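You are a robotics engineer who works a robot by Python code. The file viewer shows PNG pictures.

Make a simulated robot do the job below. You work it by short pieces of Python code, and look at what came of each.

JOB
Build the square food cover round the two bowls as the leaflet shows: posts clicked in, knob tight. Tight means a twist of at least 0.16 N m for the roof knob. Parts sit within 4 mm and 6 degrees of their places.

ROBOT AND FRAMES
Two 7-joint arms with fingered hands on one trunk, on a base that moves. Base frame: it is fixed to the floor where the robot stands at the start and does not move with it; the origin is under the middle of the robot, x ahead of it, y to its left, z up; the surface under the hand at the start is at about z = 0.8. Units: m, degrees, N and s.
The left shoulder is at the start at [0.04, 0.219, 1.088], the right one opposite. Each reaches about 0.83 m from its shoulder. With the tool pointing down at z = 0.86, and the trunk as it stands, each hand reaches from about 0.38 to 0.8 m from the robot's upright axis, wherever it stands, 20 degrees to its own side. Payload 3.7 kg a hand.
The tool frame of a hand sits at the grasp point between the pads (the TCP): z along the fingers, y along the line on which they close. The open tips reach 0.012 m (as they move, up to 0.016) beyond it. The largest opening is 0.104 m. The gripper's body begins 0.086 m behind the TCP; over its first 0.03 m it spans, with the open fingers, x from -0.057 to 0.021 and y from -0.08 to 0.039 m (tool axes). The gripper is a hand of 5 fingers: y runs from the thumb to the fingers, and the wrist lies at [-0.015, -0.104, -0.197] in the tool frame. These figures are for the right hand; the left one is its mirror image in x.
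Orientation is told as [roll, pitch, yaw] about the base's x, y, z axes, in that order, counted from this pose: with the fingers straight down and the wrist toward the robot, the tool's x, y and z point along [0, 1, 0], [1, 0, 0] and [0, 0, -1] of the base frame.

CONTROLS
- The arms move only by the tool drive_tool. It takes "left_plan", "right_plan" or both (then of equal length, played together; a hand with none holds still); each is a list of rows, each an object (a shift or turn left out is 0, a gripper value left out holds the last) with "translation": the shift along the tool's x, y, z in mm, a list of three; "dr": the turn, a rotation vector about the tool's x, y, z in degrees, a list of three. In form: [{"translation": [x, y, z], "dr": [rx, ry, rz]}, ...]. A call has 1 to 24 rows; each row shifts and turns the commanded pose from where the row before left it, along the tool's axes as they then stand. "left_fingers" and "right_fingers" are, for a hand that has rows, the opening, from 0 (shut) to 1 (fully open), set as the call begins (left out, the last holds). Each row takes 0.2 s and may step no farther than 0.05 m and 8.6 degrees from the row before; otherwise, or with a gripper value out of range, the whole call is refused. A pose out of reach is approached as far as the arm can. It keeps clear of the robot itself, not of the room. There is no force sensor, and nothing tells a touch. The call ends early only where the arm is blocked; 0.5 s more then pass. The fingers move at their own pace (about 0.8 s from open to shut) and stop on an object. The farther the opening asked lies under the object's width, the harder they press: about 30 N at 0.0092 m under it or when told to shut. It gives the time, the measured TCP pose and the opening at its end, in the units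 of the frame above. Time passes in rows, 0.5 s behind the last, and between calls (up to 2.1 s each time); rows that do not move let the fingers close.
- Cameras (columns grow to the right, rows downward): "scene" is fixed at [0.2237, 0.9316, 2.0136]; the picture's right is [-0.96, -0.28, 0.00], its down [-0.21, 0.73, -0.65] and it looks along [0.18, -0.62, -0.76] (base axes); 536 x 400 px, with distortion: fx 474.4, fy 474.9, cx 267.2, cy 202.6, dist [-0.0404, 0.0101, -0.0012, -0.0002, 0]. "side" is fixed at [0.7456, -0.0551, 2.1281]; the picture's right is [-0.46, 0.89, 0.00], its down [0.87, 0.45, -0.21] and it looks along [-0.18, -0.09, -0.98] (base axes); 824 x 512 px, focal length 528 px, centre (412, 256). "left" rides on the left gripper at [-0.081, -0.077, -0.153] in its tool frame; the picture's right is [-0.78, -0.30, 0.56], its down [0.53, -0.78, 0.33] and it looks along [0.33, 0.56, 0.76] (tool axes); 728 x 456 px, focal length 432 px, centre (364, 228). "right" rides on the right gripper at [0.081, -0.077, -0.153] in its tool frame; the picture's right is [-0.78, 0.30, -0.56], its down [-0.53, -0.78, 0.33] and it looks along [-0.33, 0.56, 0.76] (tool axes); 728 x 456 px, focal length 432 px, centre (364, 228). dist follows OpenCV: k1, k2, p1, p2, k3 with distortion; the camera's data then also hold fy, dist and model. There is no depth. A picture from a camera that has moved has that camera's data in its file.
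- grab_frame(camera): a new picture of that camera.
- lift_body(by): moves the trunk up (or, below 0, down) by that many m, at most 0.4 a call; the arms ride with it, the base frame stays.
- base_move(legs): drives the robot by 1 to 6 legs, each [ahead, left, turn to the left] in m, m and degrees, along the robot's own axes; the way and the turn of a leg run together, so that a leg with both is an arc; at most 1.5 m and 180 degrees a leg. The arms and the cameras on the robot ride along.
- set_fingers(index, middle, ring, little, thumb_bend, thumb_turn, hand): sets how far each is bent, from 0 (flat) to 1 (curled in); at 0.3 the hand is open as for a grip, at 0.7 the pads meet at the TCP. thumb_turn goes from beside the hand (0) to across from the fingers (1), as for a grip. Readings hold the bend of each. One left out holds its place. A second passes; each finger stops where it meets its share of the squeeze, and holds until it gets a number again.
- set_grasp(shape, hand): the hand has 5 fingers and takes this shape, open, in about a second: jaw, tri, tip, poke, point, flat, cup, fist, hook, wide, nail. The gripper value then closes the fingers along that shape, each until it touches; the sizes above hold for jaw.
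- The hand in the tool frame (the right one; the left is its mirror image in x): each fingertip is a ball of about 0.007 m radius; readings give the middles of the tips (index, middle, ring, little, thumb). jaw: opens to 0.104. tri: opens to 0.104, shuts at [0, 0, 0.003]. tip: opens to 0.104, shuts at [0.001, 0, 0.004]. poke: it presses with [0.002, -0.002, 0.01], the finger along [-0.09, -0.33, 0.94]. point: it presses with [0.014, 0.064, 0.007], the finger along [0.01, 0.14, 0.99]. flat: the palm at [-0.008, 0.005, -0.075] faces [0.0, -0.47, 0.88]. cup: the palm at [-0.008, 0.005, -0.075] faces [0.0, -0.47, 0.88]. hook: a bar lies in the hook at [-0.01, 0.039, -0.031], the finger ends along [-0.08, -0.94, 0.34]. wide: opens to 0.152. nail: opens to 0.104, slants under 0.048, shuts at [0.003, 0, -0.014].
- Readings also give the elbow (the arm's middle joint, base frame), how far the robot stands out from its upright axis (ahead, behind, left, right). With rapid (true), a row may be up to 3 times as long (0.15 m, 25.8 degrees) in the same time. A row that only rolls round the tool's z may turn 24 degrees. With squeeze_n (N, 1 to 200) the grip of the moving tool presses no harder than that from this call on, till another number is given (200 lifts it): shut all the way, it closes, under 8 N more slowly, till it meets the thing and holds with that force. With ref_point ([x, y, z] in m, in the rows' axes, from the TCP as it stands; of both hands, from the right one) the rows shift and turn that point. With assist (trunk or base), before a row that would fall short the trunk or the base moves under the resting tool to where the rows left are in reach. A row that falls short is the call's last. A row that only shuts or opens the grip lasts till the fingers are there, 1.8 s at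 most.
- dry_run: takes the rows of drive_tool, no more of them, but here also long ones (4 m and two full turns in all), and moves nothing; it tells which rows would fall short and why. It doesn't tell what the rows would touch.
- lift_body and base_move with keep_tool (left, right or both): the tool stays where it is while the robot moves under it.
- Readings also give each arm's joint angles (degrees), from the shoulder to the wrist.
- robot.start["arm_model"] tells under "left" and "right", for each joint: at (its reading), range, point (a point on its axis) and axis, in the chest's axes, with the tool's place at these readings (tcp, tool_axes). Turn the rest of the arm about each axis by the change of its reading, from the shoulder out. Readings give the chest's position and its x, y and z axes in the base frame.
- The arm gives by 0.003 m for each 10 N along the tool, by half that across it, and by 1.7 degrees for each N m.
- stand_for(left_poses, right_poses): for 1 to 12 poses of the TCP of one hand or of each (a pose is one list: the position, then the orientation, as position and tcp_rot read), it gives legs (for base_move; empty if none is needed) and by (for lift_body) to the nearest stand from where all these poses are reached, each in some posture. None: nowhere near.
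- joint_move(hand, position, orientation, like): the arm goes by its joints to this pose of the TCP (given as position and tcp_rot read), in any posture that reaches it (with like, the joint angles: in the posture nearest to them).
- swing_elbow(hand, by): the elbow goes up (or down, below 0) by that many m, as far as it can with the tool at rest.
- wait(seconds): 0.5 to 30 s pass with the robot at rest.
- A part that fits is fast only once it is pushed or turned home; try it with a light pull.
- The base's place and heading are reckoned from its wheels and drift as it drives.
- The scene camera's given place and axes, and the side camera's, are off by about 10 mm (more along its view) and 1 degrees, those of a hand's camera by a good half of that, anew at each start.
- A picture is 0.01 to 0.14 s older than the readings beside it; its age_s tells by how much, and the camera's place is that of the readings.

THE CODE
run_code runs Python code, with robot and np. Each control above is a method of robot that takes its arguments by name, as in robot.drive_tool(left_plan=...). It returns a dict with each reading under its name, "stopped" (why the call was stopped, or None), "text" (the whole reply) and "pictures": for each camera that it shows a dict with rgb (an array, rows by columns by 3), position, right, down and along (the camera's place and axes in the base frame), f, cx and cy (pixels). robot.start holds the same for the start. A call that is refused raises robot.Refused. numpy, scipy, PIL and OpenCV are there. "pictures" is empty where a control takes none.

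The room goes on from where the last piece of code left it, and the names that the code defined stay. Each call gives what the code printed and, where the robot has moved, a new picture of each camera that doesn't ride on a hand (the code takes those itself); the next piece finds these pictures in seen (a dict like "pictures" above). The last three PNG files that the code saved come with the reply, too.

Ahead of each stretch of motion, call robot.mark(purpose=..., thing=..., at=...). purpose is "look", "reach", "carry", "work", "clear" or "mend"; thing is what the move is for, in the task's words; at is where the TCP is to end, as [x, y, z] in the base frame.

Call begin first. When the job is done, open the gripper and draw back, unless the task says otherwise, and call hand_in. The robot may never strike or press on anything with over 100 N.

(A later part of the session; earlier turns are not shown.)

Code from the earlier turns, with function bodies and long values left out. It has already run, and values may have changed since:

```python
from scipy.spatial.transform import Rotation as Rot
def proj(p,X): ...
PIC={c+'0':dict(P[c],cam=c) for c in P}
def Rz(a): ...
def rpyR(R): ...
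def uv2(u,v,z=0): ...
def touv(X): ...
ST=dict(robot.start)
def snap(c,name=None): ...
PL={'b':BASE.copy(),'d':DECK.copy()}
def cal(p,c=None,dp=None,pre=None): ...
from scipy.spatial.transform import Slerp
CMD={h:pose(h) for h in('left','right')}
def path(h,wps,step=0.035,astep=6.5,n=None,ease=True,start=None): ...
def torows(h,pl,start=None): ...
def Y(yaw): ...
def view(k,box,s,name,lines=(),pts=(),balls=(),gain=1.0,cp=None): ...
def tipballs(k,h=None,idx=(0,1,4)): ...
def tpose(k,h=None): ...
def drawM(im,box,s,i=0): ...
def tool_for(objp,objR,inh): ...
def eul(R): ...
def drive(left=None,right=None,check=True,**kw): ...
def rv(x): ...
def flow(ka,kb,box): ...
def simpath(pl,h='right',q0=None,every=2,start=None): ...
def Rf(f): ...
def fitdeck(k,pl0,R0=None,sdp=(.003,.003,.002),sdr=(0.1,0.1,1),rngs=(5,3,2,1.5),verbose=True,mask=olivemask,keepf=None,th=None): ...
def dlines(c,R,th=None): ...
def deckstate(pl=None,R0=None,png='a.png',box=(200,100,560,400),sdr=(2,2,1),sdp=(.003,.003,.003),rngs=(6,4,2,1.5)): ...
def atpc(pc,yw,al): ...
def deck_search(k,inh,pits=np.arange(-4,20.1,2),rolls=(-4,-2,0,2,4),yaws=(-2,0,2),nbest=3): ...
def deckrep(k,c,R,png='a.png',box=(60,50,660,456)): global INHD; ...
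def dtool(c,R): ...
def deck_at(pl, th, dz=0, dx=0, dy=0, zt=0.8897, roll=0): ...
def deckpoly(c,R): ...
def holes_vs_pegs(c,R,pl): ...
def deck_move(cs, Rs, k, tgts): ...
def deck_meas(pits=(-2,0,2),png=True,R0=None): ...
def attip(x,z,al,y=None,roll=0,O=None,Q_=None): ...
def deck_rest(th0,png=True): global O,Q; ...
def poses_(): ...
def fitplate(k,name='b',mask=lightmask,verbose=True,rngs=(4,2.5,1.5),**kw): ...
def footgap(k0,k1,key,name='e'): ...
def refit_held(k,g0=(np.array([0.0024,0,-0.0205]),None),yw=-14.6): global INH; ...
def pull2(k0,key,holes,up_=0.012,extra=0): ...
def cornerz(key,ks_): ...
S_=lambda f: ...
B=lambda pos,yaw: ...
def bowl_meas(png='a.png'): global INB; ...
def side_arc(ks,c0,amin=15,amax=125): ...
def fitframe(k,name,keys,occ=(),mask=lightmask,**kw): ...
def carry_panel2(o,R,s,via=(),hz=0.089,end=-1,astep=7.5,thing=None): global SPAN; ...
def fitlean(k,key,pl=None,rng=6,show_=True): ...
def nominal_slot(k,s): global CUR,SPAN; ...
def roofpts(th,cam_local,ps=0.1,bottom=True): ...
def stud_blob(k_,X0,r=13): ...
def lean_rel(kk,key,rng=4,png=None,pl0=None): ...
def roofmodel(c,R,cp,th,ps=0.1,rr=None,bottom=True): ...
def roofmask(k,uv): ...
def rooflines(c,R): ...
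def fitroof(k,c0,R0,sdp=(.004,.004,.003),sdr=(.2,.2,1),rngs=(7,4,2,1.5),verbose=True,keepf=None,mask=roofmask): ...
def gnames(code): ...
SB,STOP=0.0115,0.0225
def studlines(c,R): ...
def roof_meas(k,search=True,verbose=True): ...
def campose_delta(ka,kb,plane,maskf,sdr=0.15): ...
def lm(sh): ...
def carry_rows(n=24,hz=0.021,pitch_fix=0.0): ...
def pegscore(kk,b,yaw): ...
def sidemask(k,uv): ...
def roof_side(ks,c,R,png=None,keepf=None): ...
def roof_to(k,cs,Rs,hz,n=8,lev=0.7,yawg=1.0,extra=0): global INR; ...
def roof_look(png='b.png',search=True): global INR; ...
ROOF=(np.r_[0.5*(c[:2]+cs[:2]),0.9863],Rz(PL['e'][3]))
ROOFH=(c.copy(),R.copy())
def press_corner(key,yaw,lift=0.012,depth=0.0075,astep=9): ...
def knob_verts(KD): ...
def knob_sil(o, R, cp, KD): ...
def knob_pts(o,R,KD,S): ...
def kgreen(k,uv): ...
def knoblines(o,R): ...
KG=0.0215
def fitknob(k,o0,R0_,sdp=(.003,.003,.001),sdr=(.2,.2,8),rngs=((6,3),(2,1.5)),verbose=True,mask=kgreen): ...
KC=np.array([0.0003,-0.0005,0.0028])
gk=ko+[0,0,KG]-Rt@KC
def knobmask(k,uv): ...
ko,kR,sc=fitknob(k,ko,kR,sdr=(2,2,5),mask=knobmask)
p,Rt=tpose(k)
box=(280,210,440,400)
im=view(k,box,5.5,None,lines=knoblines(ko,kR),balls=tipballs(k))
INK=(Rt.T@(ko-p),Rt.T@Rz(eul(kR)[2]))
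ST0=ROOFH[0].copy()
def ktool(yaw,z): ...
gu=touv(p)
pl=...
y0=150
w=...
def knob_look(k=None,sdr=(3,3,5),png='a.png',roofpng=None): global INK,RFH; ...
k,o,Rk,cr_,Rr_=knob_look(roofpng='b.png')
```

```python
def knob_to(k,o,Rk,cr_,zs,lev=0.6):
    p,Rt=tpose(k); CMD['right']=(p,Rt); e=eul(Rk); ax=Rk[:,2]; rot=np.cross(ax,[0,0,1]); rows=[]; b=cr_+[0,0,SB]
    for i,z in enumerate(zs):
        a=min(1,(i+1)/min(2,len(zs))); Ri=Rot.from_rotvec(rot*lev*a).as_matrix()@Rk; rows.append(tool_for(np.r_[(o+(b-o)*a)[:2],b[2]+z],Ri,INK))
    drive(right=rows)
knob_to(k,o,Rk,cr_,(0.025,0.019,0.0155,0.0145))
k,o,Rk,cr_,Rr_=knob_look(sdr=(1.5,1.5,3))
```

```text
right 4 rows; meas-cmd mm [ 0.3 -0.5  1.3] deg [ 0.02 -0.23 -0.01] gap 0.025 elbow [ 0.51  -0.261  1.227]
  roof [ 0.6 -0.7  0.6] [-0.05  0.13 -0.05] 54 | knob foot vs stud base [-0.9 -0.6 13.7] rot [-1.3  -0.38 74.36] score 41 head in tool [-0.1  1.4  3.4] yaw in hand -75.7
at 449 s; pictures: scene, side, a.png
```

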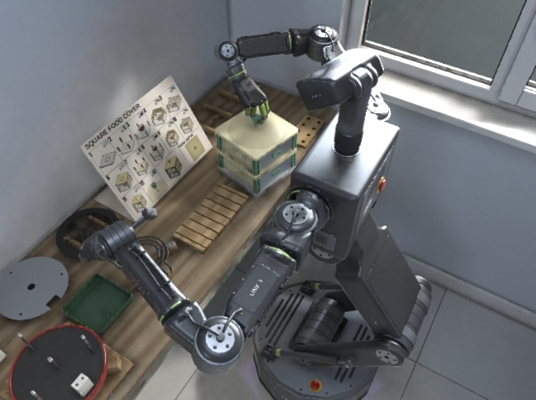

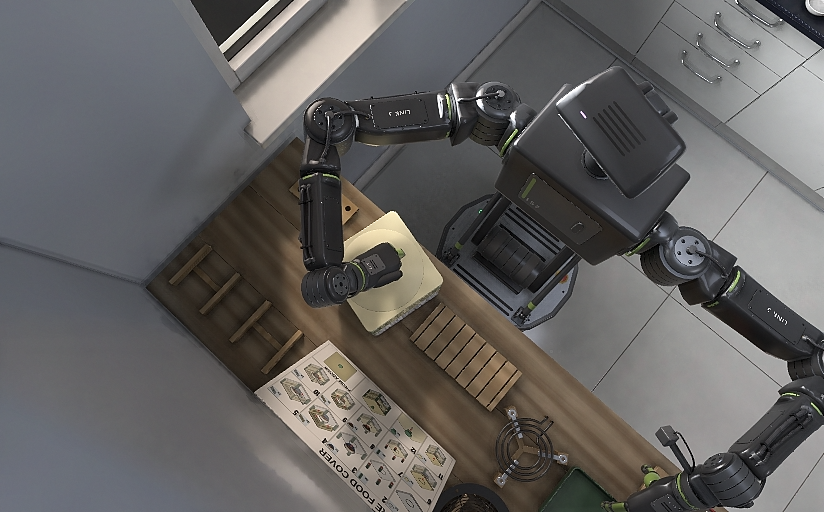

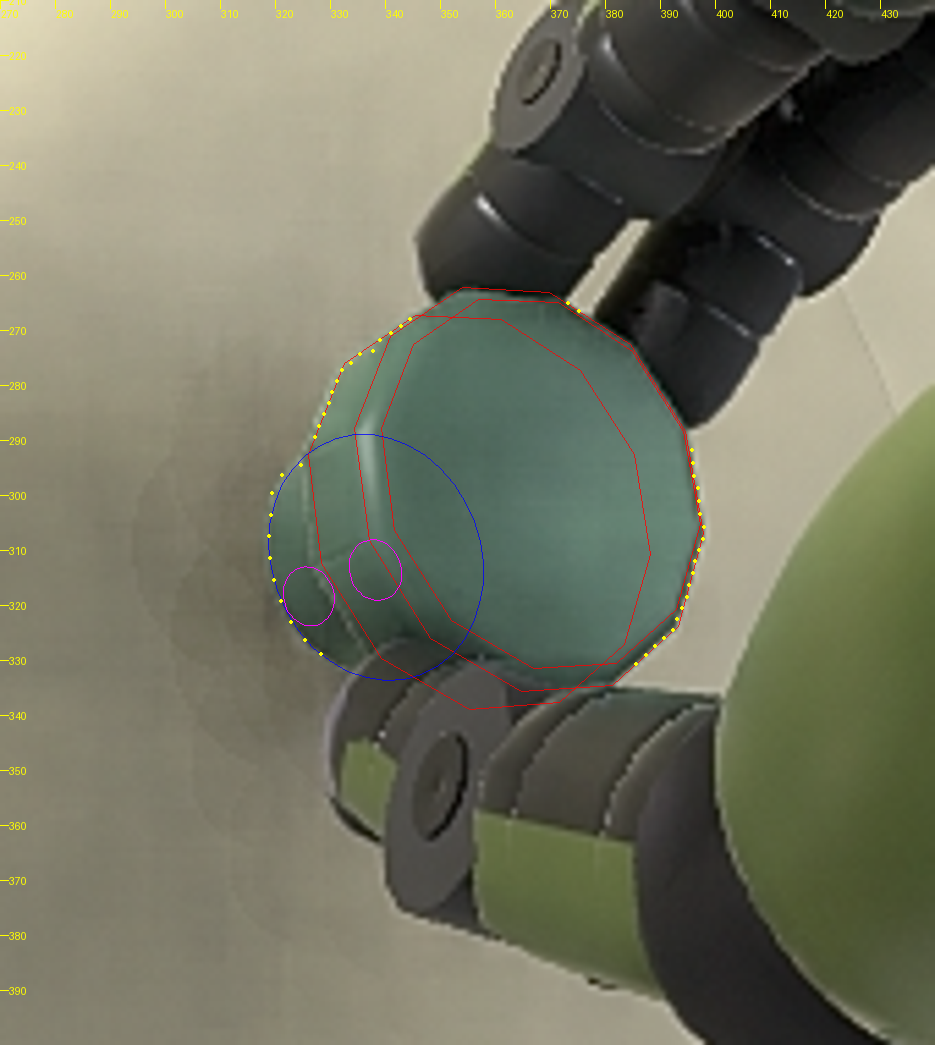

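```python
p,Rt=tpose(k); o=o+Rt@[0.0002,-0.0002,-0.0003]; INK=(Rt.T@(o-p),INK[1])
knob_to(k,o,Rk,cr_,(0.0135,0.0125,0.0105,0.0085,0.0065))
k,o,Rk,cr_,Rr_=knob_look(sdr=(1.5,1.5,3)); print('lag',((tpose(k)[0]-CMD['right'][0])*1000).round(1))
```

```text
right 5 rows; meas-cmd mm [ 1.3  1.1 -1.4] deg [0.24 0.25 0.09] gap 0.025 elbow [ 0.512 -0.256  1.22 ]
  roof [ 0.   0.4 -1.2] [-0.09  0.16 -0.02] 47 | knob foot vs stud base [ 0.5 -0.5  7.8] rot [ 0.7  -2.3  73.03] score 35 head in tool [1.  0.5 2.1] yaw in hand -76.9
lag [ 0.   0.9 -1.5]
at 451 s; pictures: scene, side, a.png
```

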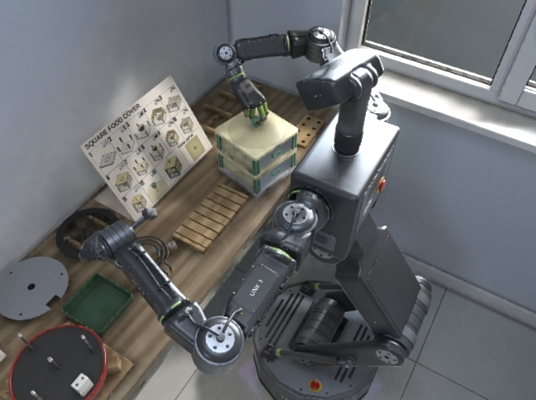

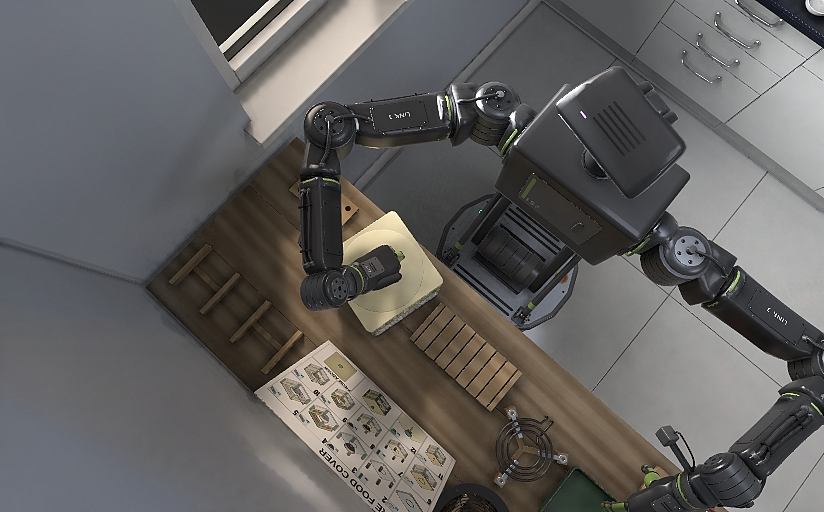

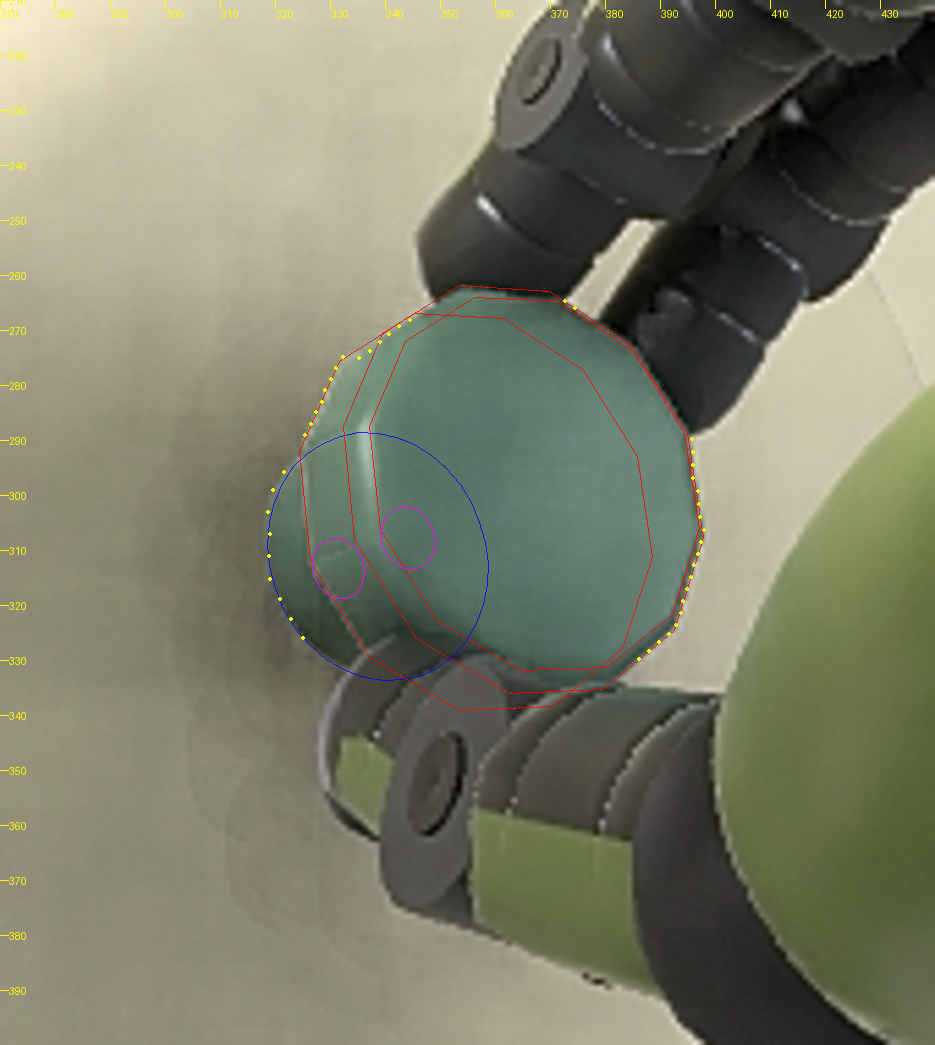

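```python
KREF=k; p,Rt=tpose(k); INK=(np.array([0.0003,0.0009,0.0029])-Rt.T@np.array([0,0,KG]),Rt.T@Rz(eul(Rk)[2]+0.6))
def hand_vs_roof(k):
    p,Rt=tpose(k); cr_,Rr_,sc=fitroof(k,np.r_[ROOFH[0][:2],0.9863],ROOF[1],sdp=(.003,.003,.002),sdr=(.15,.15,1),rngs=(8,4,2,1.5),verbose=False)
    print('  TCP vs stud base',((p-cr_-Rr_@[0,0,SB])*1000).round(1),'hand yaw',round(rpyR(Rt)[2],2),'cmd',round(rpyR(CMD['right'][1])[2],2),'roof yaw',round(eul(Rr_)[2],2),'score',round(sc),'lag',((p-CMD['right'][0])*1000).round(1)); return cr_,Rr_
hand_vs_roof(k); pc,Rc=CMD['right']
drive(right=[(pc-[0,0,z],Rc) for z in (0.0015,0.003,0.0045,0.0055)])
k=snap('right'); cr_,Rr_=hand_vs_roof(k); print('knob shift px',flow(KREF,k,(320,265,400,330)))
k,o,Rk,cr_,Rr_=knob_look(k,sdr=(.7,.7,3))
```

```text
TCP vs stud base [ 1.6 -0.7 31.3] hand yaw 149.96 cmd 150.01 roof yaw -28.88 score 48 lag [ 0.   0.9 -1.5]
right 4 rows; meas-cmd mm [0.2 0.4 3.4] deg [ 0.23  0.02 -0.01] gap 0.0257 elbow [ 0.513 -0.257  1.218]
  TCP vs stud base [ 1.1 -0.2 28.9] hand yaw 149.93 cmd 150.01 roof yaw -28.72 score 48 lag [1.7 0.1 2.7]
knob shift px (array([ 0.38, -0.35]), 0.991)
  roof [ 2.2 -0.9 -0.1] [0.01 0.16 0.14] 48 | knob foot vs stud base [ 0.2 -1.2  6.5] rot [-0.18 -0.28 73.23] score 39 head in tool [1.4 0.3 1. ] yaw in hand -76.7
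at 452 s; pictures: scene, side, a.png
```

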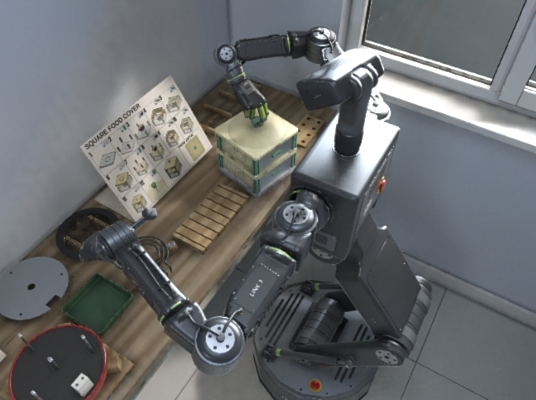

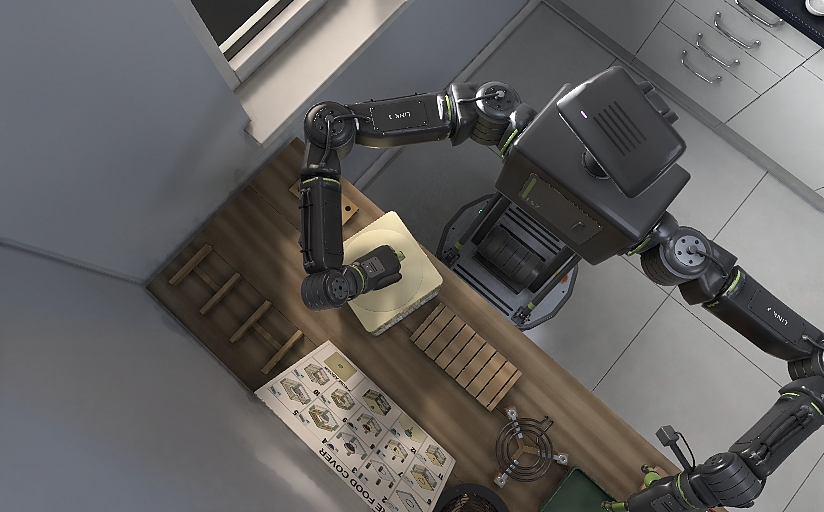

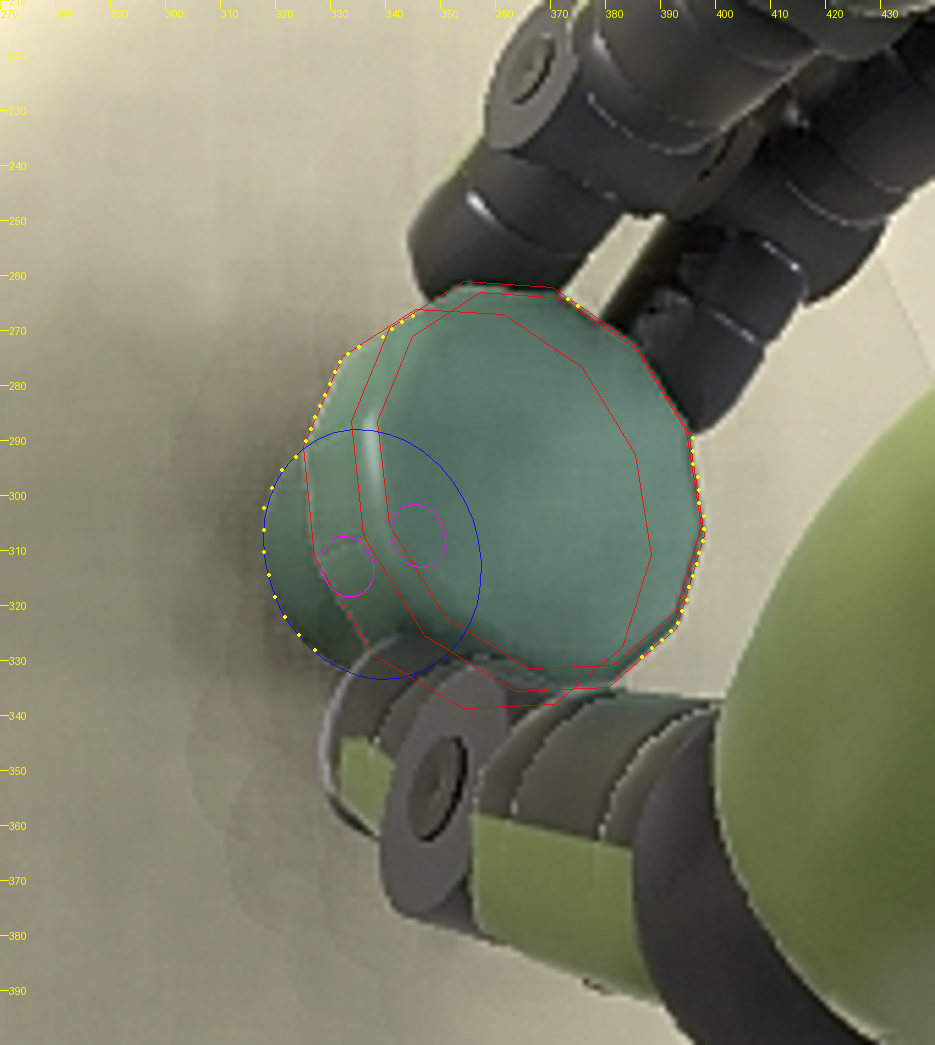

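```python
KC=np.array([0.0003,0.0009,0.0]); pc,Rc=CMD['right']; print('cmd axis vs ROOF',((pc+Rc@KC-ROOF[0])*1000).round(1),rpyR(Rc))
AX=ROOF[0][:2]+[0.0003,0.0]; K_S0=k
def turn_rows(ya,yb,za,zb,step=13,start=None,ease=True):
    n=int(np.ceil(abs(yb-ya)/step))+(1 if ease else 0); v=np.ones(n)
    if ease and n>3: v[0]=0.5; v[-1]=0.5
    a=np.cumsum(v)/v.sum(); pc,Rc=start or CMD['right']; ax0=(pc+Rc@KC)[:2]; tl=Rc@Y(ya).T; out=[]
    for i,ai in enumerate(a):
        b=min(1,(i+1)/4); Ri=Slerp([0,1],Rot.from_matrix([tl,np.eye(3)]))(b).as_matrix()@Y(ya+(yb-ya)*ai)
        out.append((np.r_[ax0+(AX-ax0)*b,za+(zb-za)*ai]-Ri@KC,Ri))
    return out
robot.mark(purpose='work',thing='knob',at=list(pc))
drive(right=turn_rows(150,-30,pc[2]+0.0008,pc[2]+0.0002))
k=snap('right'); cr_,Rr_=hand_vs_roof(k); print('knob shift px',flow(K_S0,k,(320,265,400,330)),ST['right_fingertips'])
k,o,Rk,cr_,Rr_=knob_look(k,sdr=(.7,.7,5))
```

```text
cmd axis vs ROOF [ 0.7 -1.  37.7] [  1.1894  -1.6646 150.0088]
right 15 rows; meas-cmd mm [0.1 0.5 3.3] deg [ 0.28 -0.51  0.1 ] gap 0.0247 elbow [ 0.436 -0.317  1.266]
  TCP vs stud base [-0.8  0.7 29. ] hand yaw -29.94 cmd -30.0 roof yaw -29.22 score 64 lag [0.2 1.7 3.5]
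knob shift px (array([-0.06,  0.53]), 0.777) [[0.0097, 0.0197, 0.0036], [-0.01, 0.0198, 0.0028], [-0.0252, -0.0037, -0.0656], [-0.037, -0.006, -0.07], [-0.0004, -0.0197, 0.0034]]
  roof [0.4 1.2 0.8] [-0.15 -0.15 -0.37] 65 | knob foot vs stud base [-0.7  1.1  5.8] rot [  -1.71   -0.82 -106.56] score 31 head in tool [0.8 0.5 1.9] yaw in hand -76.6
at 455 s; pictures: scene, side, a.png
```

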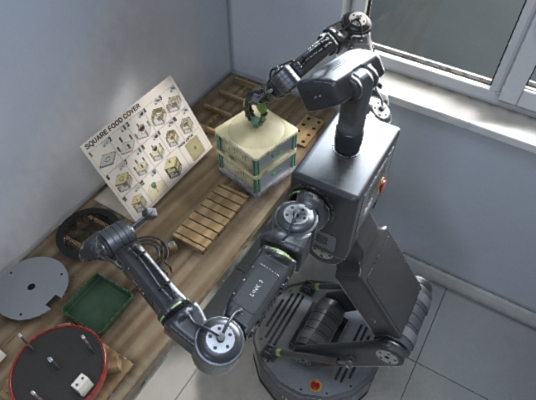

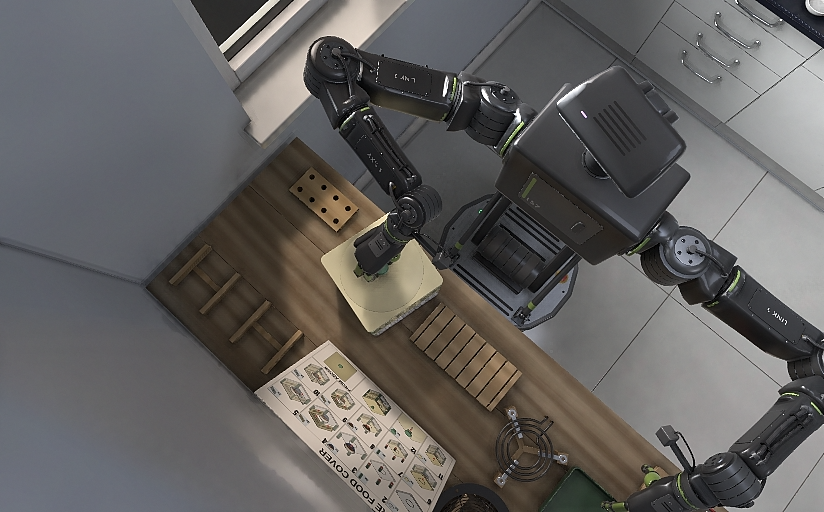

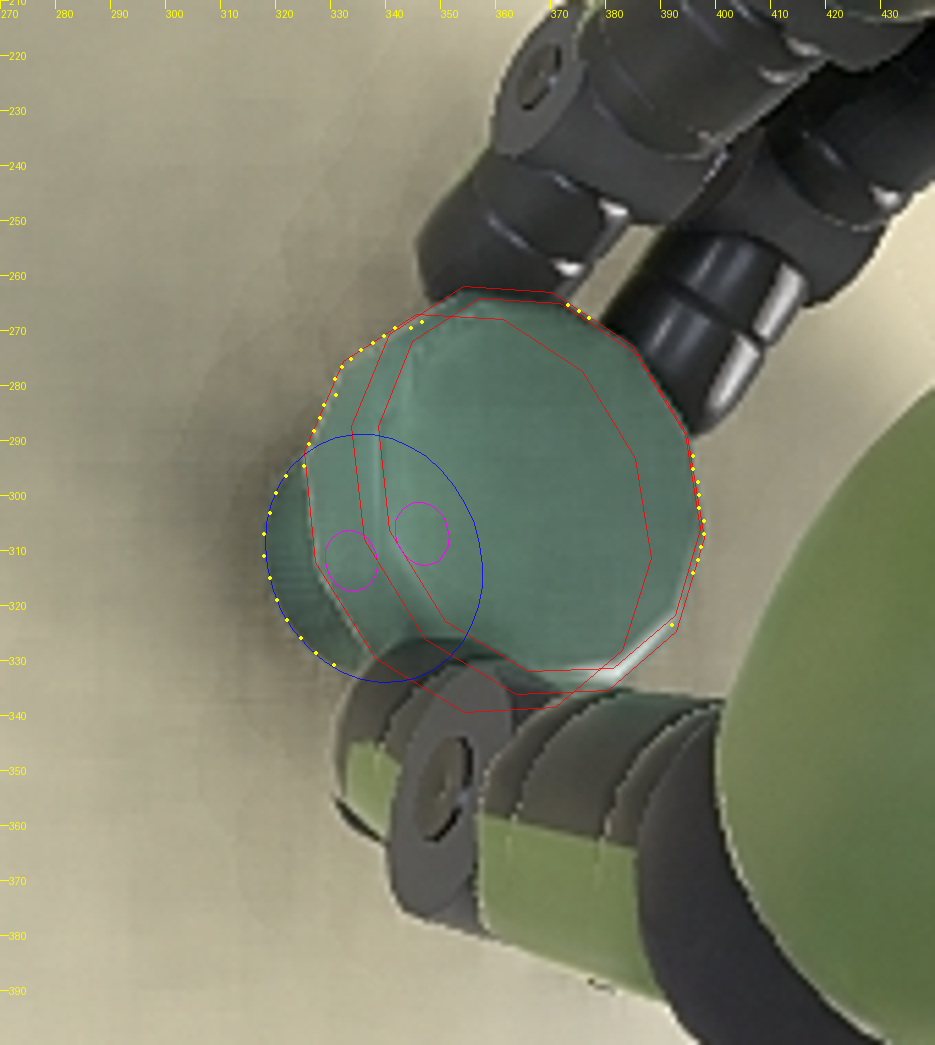

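```python
ZG=tpose(k)[0][2]-cr_[2]+0.9863   # TCP height while gripping
def unwind(ya,yb,z,rf=0.40):
    pc,Rc=CMD['right']; st=(np.r_[pc[:2],z],Rc); drive(right=[st]+turn_rows(ya,yb,z,z,step=22,start=st),rf=rf)
def stroke(ya,yb,z,push=0.002,adv=0.0005,step=16,sq_=14):
    pc,Rc=CMD['right']; drive(right=[(pc,Rc),(pc,Rc)]+turn_rows(ya,yb,z-push,z-push-adv,step=step),rf=0.0,squeeze_n=sq_)
def knob_state(k=None,png='a.png'):
    k=k or snap('right'); cr_,Rr_=hand_vs_roof(k); print('  tips',[ST['right_fingertips'][i] for i in (0,1,4)])
    k,o,Rk,cr_,Rr_=knob_look(k,sdr=(.7,.7,6),png=png); return k,o,Rk,cr_,Rr_
print(ZG)
unwind(-30,150,ZG)
K_O1=snap('right'); knob_state(K_O1,png='b.png')
stroke(150,-30,ZG)
k,o,Rk,cr_,Rr_=knob_state()
```

```text
1.0269112465876424
right 11 rows; meas-cmd mm [1.8 0.5 0.6] deg [0.41 0.11 0.4 ] gap 0.0418 elbow [ 0.509 -0.259  1.222]
  TCP vs stud base [ 1.2 -0.7 29.4] hand yaw 150.5 cmd 150.0 roof yaw -28.95 score 51 lag [ 1.4 -0.1  1.5]
  tips [[0.008, 0.0279, 0.0037], [-0.0089, 0.0277, 0.0042], [0.0, -0.0285, 0.0032]]
  roof [1.4 0.4 1.3] [-0.1   0.07 -0.08] 51 | knob foot vs stud base [ 0.1 -0.6  5.4] rot [-0.61 -0.77 78.03] score 70 head in tool [0.8 1.1 2.5] yaw in hand -72.5
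right 15 rows; meas-cmd mm [1.4 2.3 2.6] deg [-0.06 -0.31  0.1 ] gap 0.0258 elbow [ 0.436 -0.315  1.269]
  TCP vs stud base [-0.6 -0.2 28.4] hand yaw -29.84 cmd -30.0 roof yaw -29.11 score 64 lag [1.  1.3 2.2]
  tips [[0.0093, 0.0192, 0.0043], [-0.0095, 0.0189, 0.0042], [-0.0001, -0.0215, 0.0031]]
  roof [1.1 1.6 0.3] [-0.21 -0.06 -0.25] 64 | knob foot vs stud base [-0.7  1.   5.3] rot [  -1.89   -0.62 -104.77] score 30 head in tool [ 1.4 -0.   1.8] yaw in hand -74.9
at 462 s; pictures: scene, side, b.png, a.png
```

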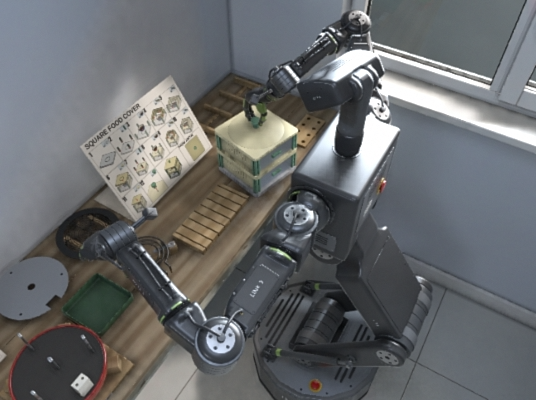

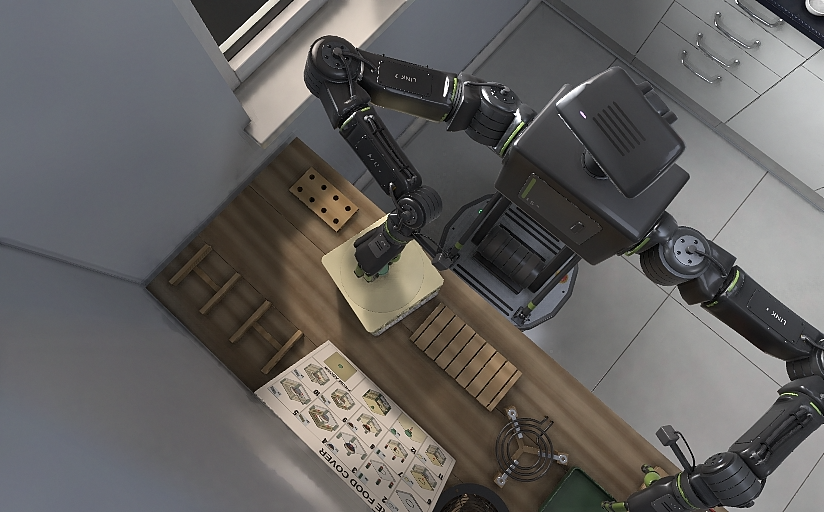

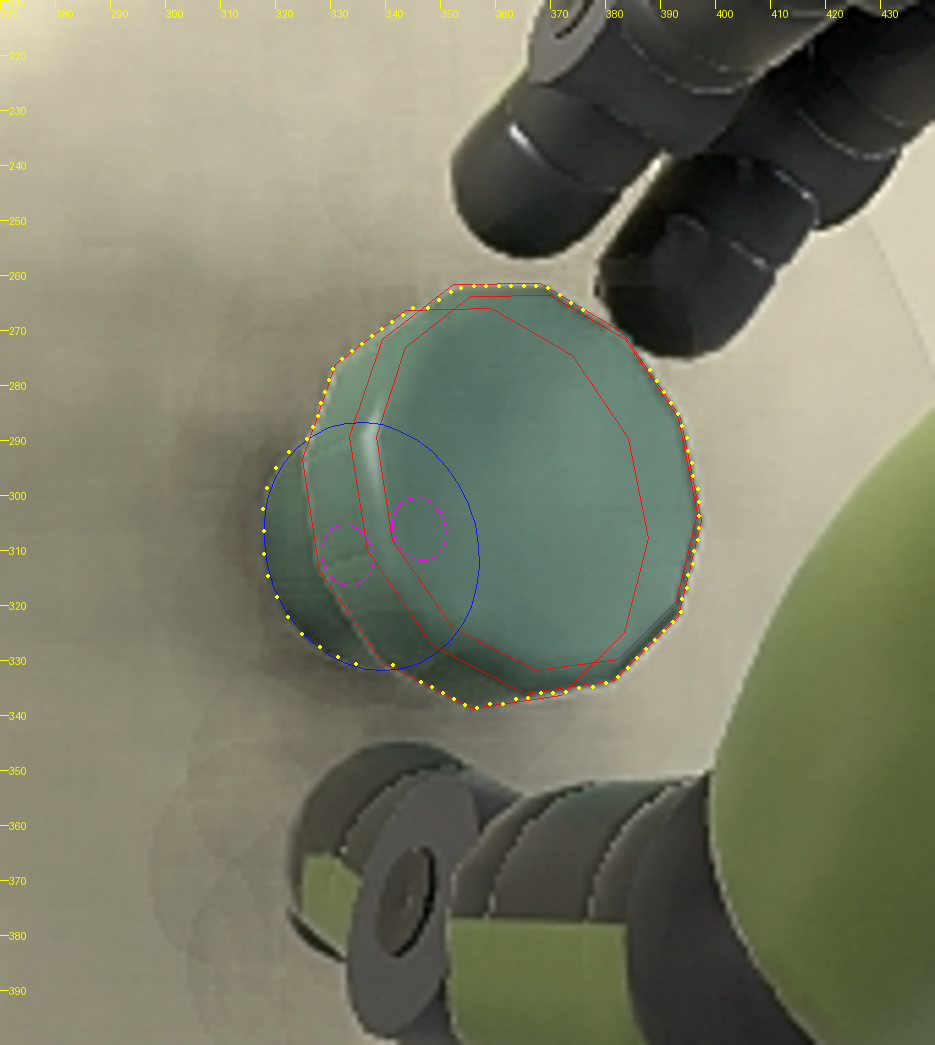

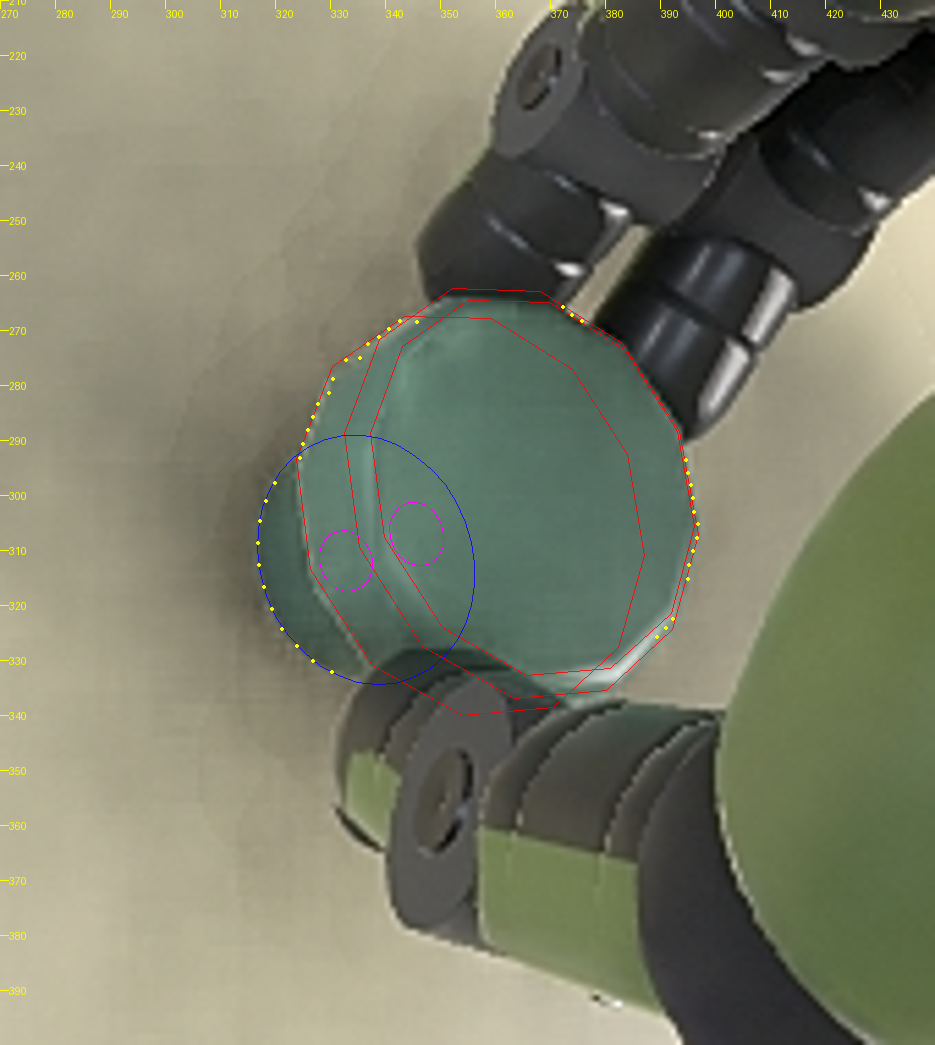

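```python
import inspect
robot.mark(purpose='work',thing='knob',at=[float(AX[0]),float(AX[1]),float(ZG)])
unwind(-30,150,ZG)
k=snap('right'); k,o,Rk,cr_,Rr_=knob_state(k,png='b.png')
stroke(150,-30,ZG,push=0.002,adv=0.0005,step=16,sq_=14)
k,o,Rk,cr_,Rr_=knob_state()
```

```text
right 11 rows; meas-cmd mm [3.9 0.3 0.4] deg [0.46 0.2  0.3 ] gap 0.0425 elbow [ 0.507 -0.261  1.221]
  TCP vs stud base [ 3.4  0.  29.8] hand yaw 150.34 cmd 150.0 roof yaw -28.79 score 52 lag [ 3.3  1.1 -0.4]
  tips [[0.0087, 0.0282, 0.0047], [-0.0087, 0.0275, 0.0034], [0.0004, -0.0291, 0.0029]]
  roof [ 1.   0.9 -1.1] [-0.02  0.28  0.07] 52 | knob foot vs stud base [ 0.5 -0.7  4.9] rot [-1.29 -1.44 80.23] score 64 head in tool [2.8 2.5 3.4] yaw in hand -70.1
right 15 rows; meas-cmd mm [-0.1  1.2  3.5] deg [ 0.04 -0.14  0.2 ] gap 0.0238 elbow [ 0.434 -0.315  1.269]
  TCP vs stud base [-1.6 -1.9 29.4] hand yaw -29.84 cmd -30.0 roof yaw -29.15 score 59 lag [1.2 0.7 3.6]
  tips [[0.0089, 0.0209, 0.0041], [-0.0101, 0.0172, 0.0029], [-0.0004, -0.0197, 0.0032]]
  roof [2.2 2.7 0.8] [-0.05 -0.05 -0.29] 59 | knob foot vs stud base [ 1.7 -0.1  4.6] rot [ -0.94  -0.76 -97.42] score 19 head in tool [3.5 2.2 3.3] yaw in hand -67.6
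at 470 s; pictures: scene, side, b.png, a.png
```

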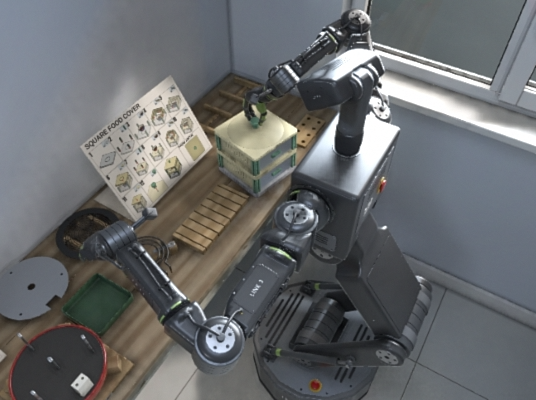

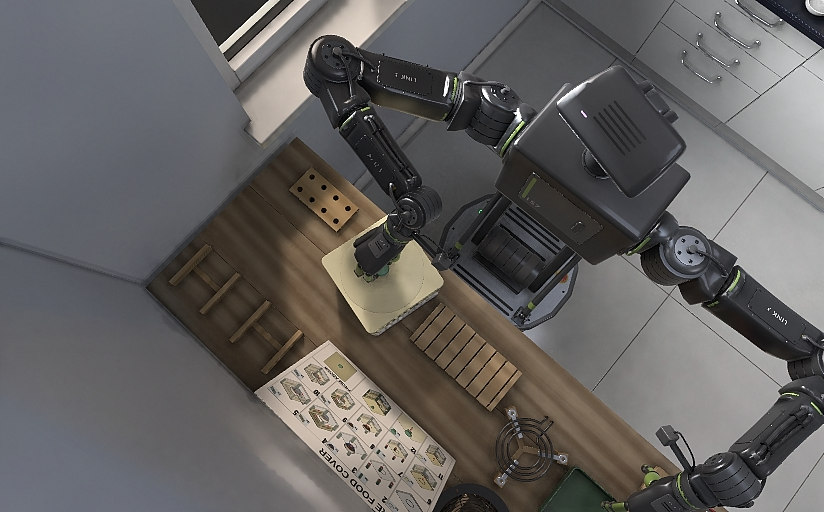

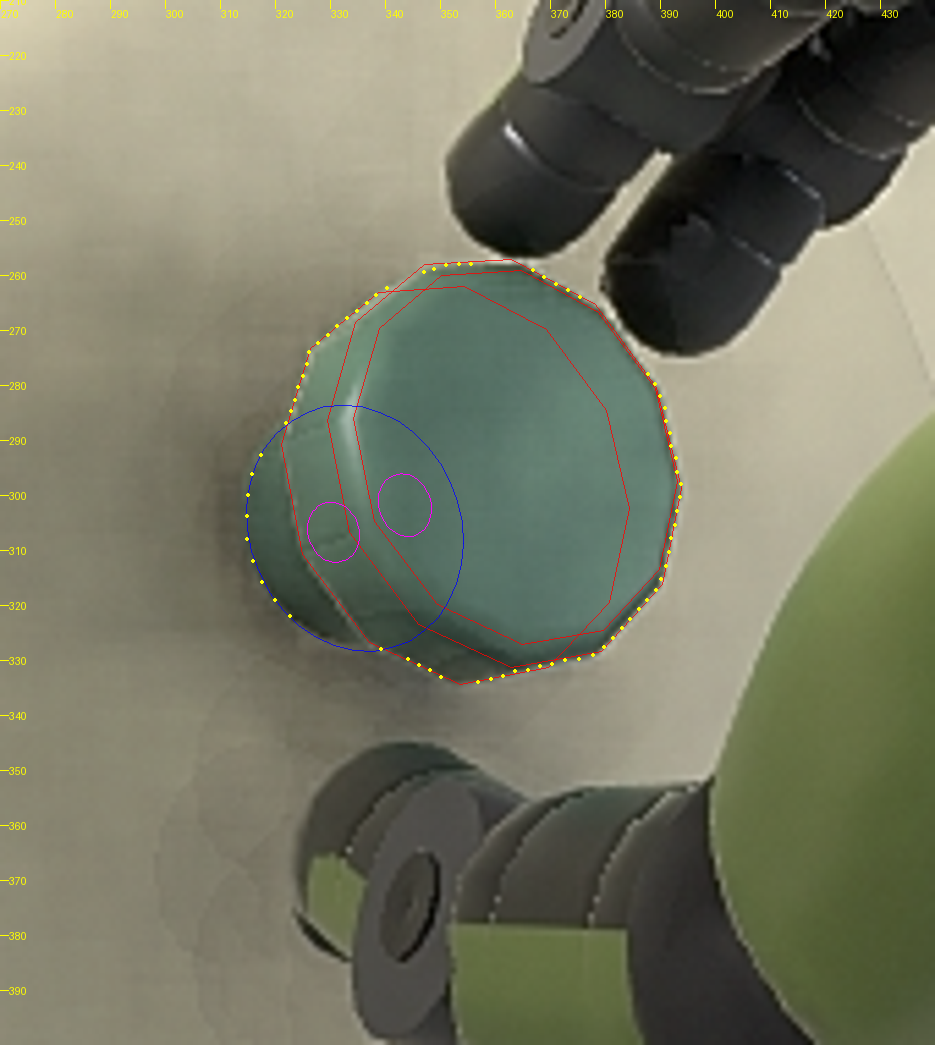

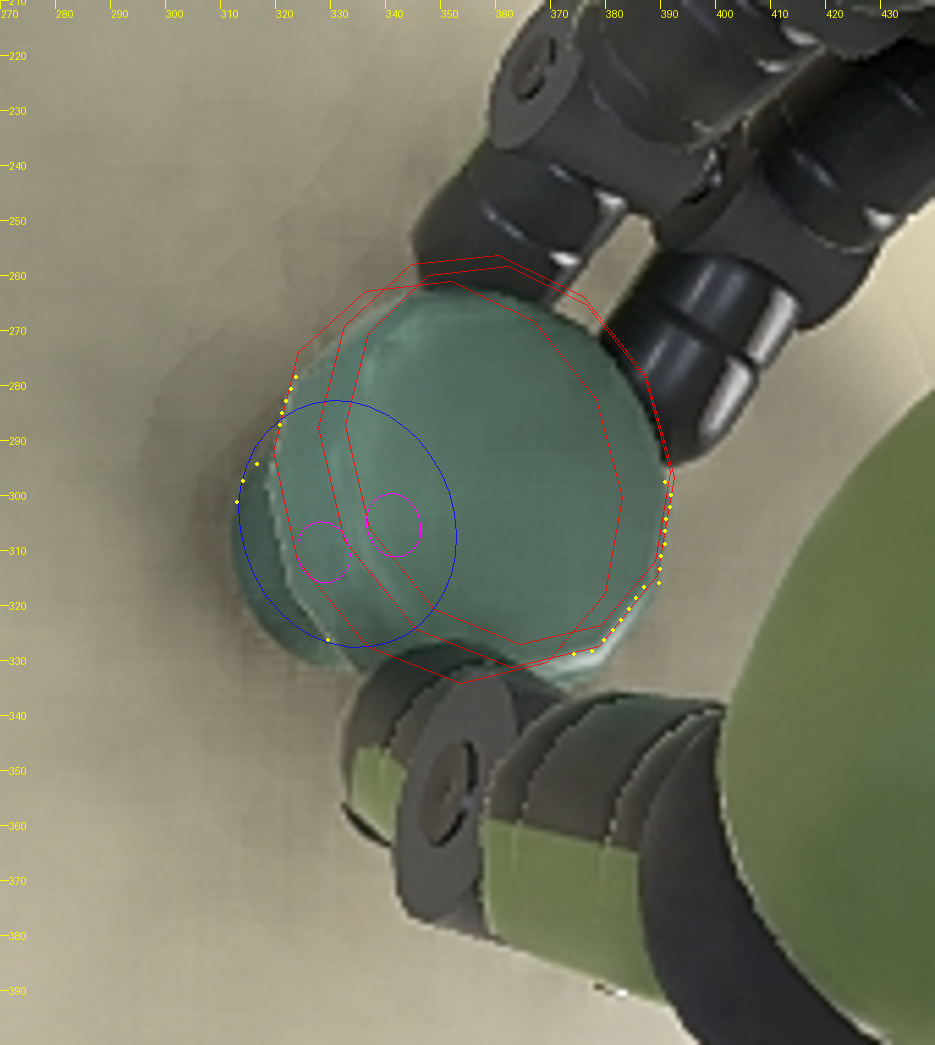

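```python
p,Rt=tpose(k)
res=[]
for dy in (-15,-10,-5,0,5,10):
  for dxy in ([0,0],[0.001,-0.002],[-0.001,-0.002]):
    o0=p+Rt@(INK[0]+np.r_[dxy,0]); R00=Rz(eul(Rt@INK[1])[2]+dy)
    oo,RR,sc=fitknob(k,o0,R00,sdp=(.002,.002,.002),sdr=(.7,.7,6),mask=knobmask,verbose=False)
    res.append((sc,oo,RR))
res.sort(key=lambda t:-t[0])
for sc,oo,RR in res[:6]: print(round(sc),((oo-cr_-Rr_@[0,0,SB])*1000).round(1),eul(RR),(Rt.T@(oo+RR@[0,0,KG]-p)*1000).round(1),round(eul(RR)[2]-rpyR(Rt)[2],1))
sc,oo,RR=res[0]
box=(270,210,440,400); im=view(k,box,5.5,None,lines=knoblines(oo,RR)+[(l,(255,0,255,255)) for l in studlines(cr_,Rr_)],gain=1.2); drawM(im,box,5.5).save('a.png')
view(k,(0,0,728,456),1.8,'b.png')
print(roof_side(snap('side'),ROOF[0],ROOF[1]))
print({kk:ST[kk] for kk in ST if 'right' in kk})
```

```text
36 [-0.4  1.2  5.2] [  0.04  -0.61 -96.05] [ 3.4 -0.6  2.7] -66.2
34 [-0.4  1.2  5.2] [  0.16  -0.57 -95.76] [ 3.4 -0.6  2.7] -65.9
34 [-0.4  1.1  5. ] [  0.22  -0.59 -95.03] [ 3.3 -0.6  2.9] -65.2
33 [-0.3  0.9  4.8] [  0.49  -0.5  -93.14] [ 3.1 -0.6  3.1] -63.3
31 [-0.4  0.9  4.7] [  0.06  -0.39 -92.73] [ 3.1 -0.4  3.2] -62.9
28 [-0.4  1.   4.8] [  -0.15    0.27 -116.09] [ 3.  -0.3  3.1] -86.2
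  side: score 105 centre off [0.3 2.9] yaw off -0.08 side-hand [0.5 2.9] -0.08 holes [array([0.2, 3. , 1.2]), array([0.2, 2.8, 1.2]), array([0.4, 2.8, 1.2]), array([0.4, 3. , 1.2])]
(array([ 0.5906, -0.2016,  0.9863]), array([[ 0.875 ,  0.4841,  0.    ],
       [-0.4841,  0.875 , -0.    ],
       [-0.    ,  0.    ,  1.    ]]))
{'right_position': [0.5881, -0.2026, 1.0279], 'right_tcp_rot': [0.1, -0.1, -29.8], 'right_finger_gap': 0.0238, 'right_shape': 'tri', 'right_bend': [0.6, 0.63, 1.0, 1.0, 0.61, 1.0], 'right_fingertips': [[0.0089, 0.0209, 0.0041], [-0.0101, 0.0172, 0.0029], [-0.0251, -0.0053, -0.0658], [-0.037, -0.0062, -0.0706], [-0.0004, -0.0197, 0.0032]], 'right_joint angles': [123.2, 55.2, -113.0, 137.6, 68.9, -83.7, 98.4], 'right_elbow': [0.3416, -0.4138, 1.2691], "right joints allow a turn about the tool's z of": [110.0, -250.0], 'right hand out of reach, approached as far as the arm can': 'row 2 (row 2: joint 4 at its end (1 is at the shoulder); short by 0.006 m and 0.0 degrees)'}
at 470 s; pictures: a.png, b.png
```

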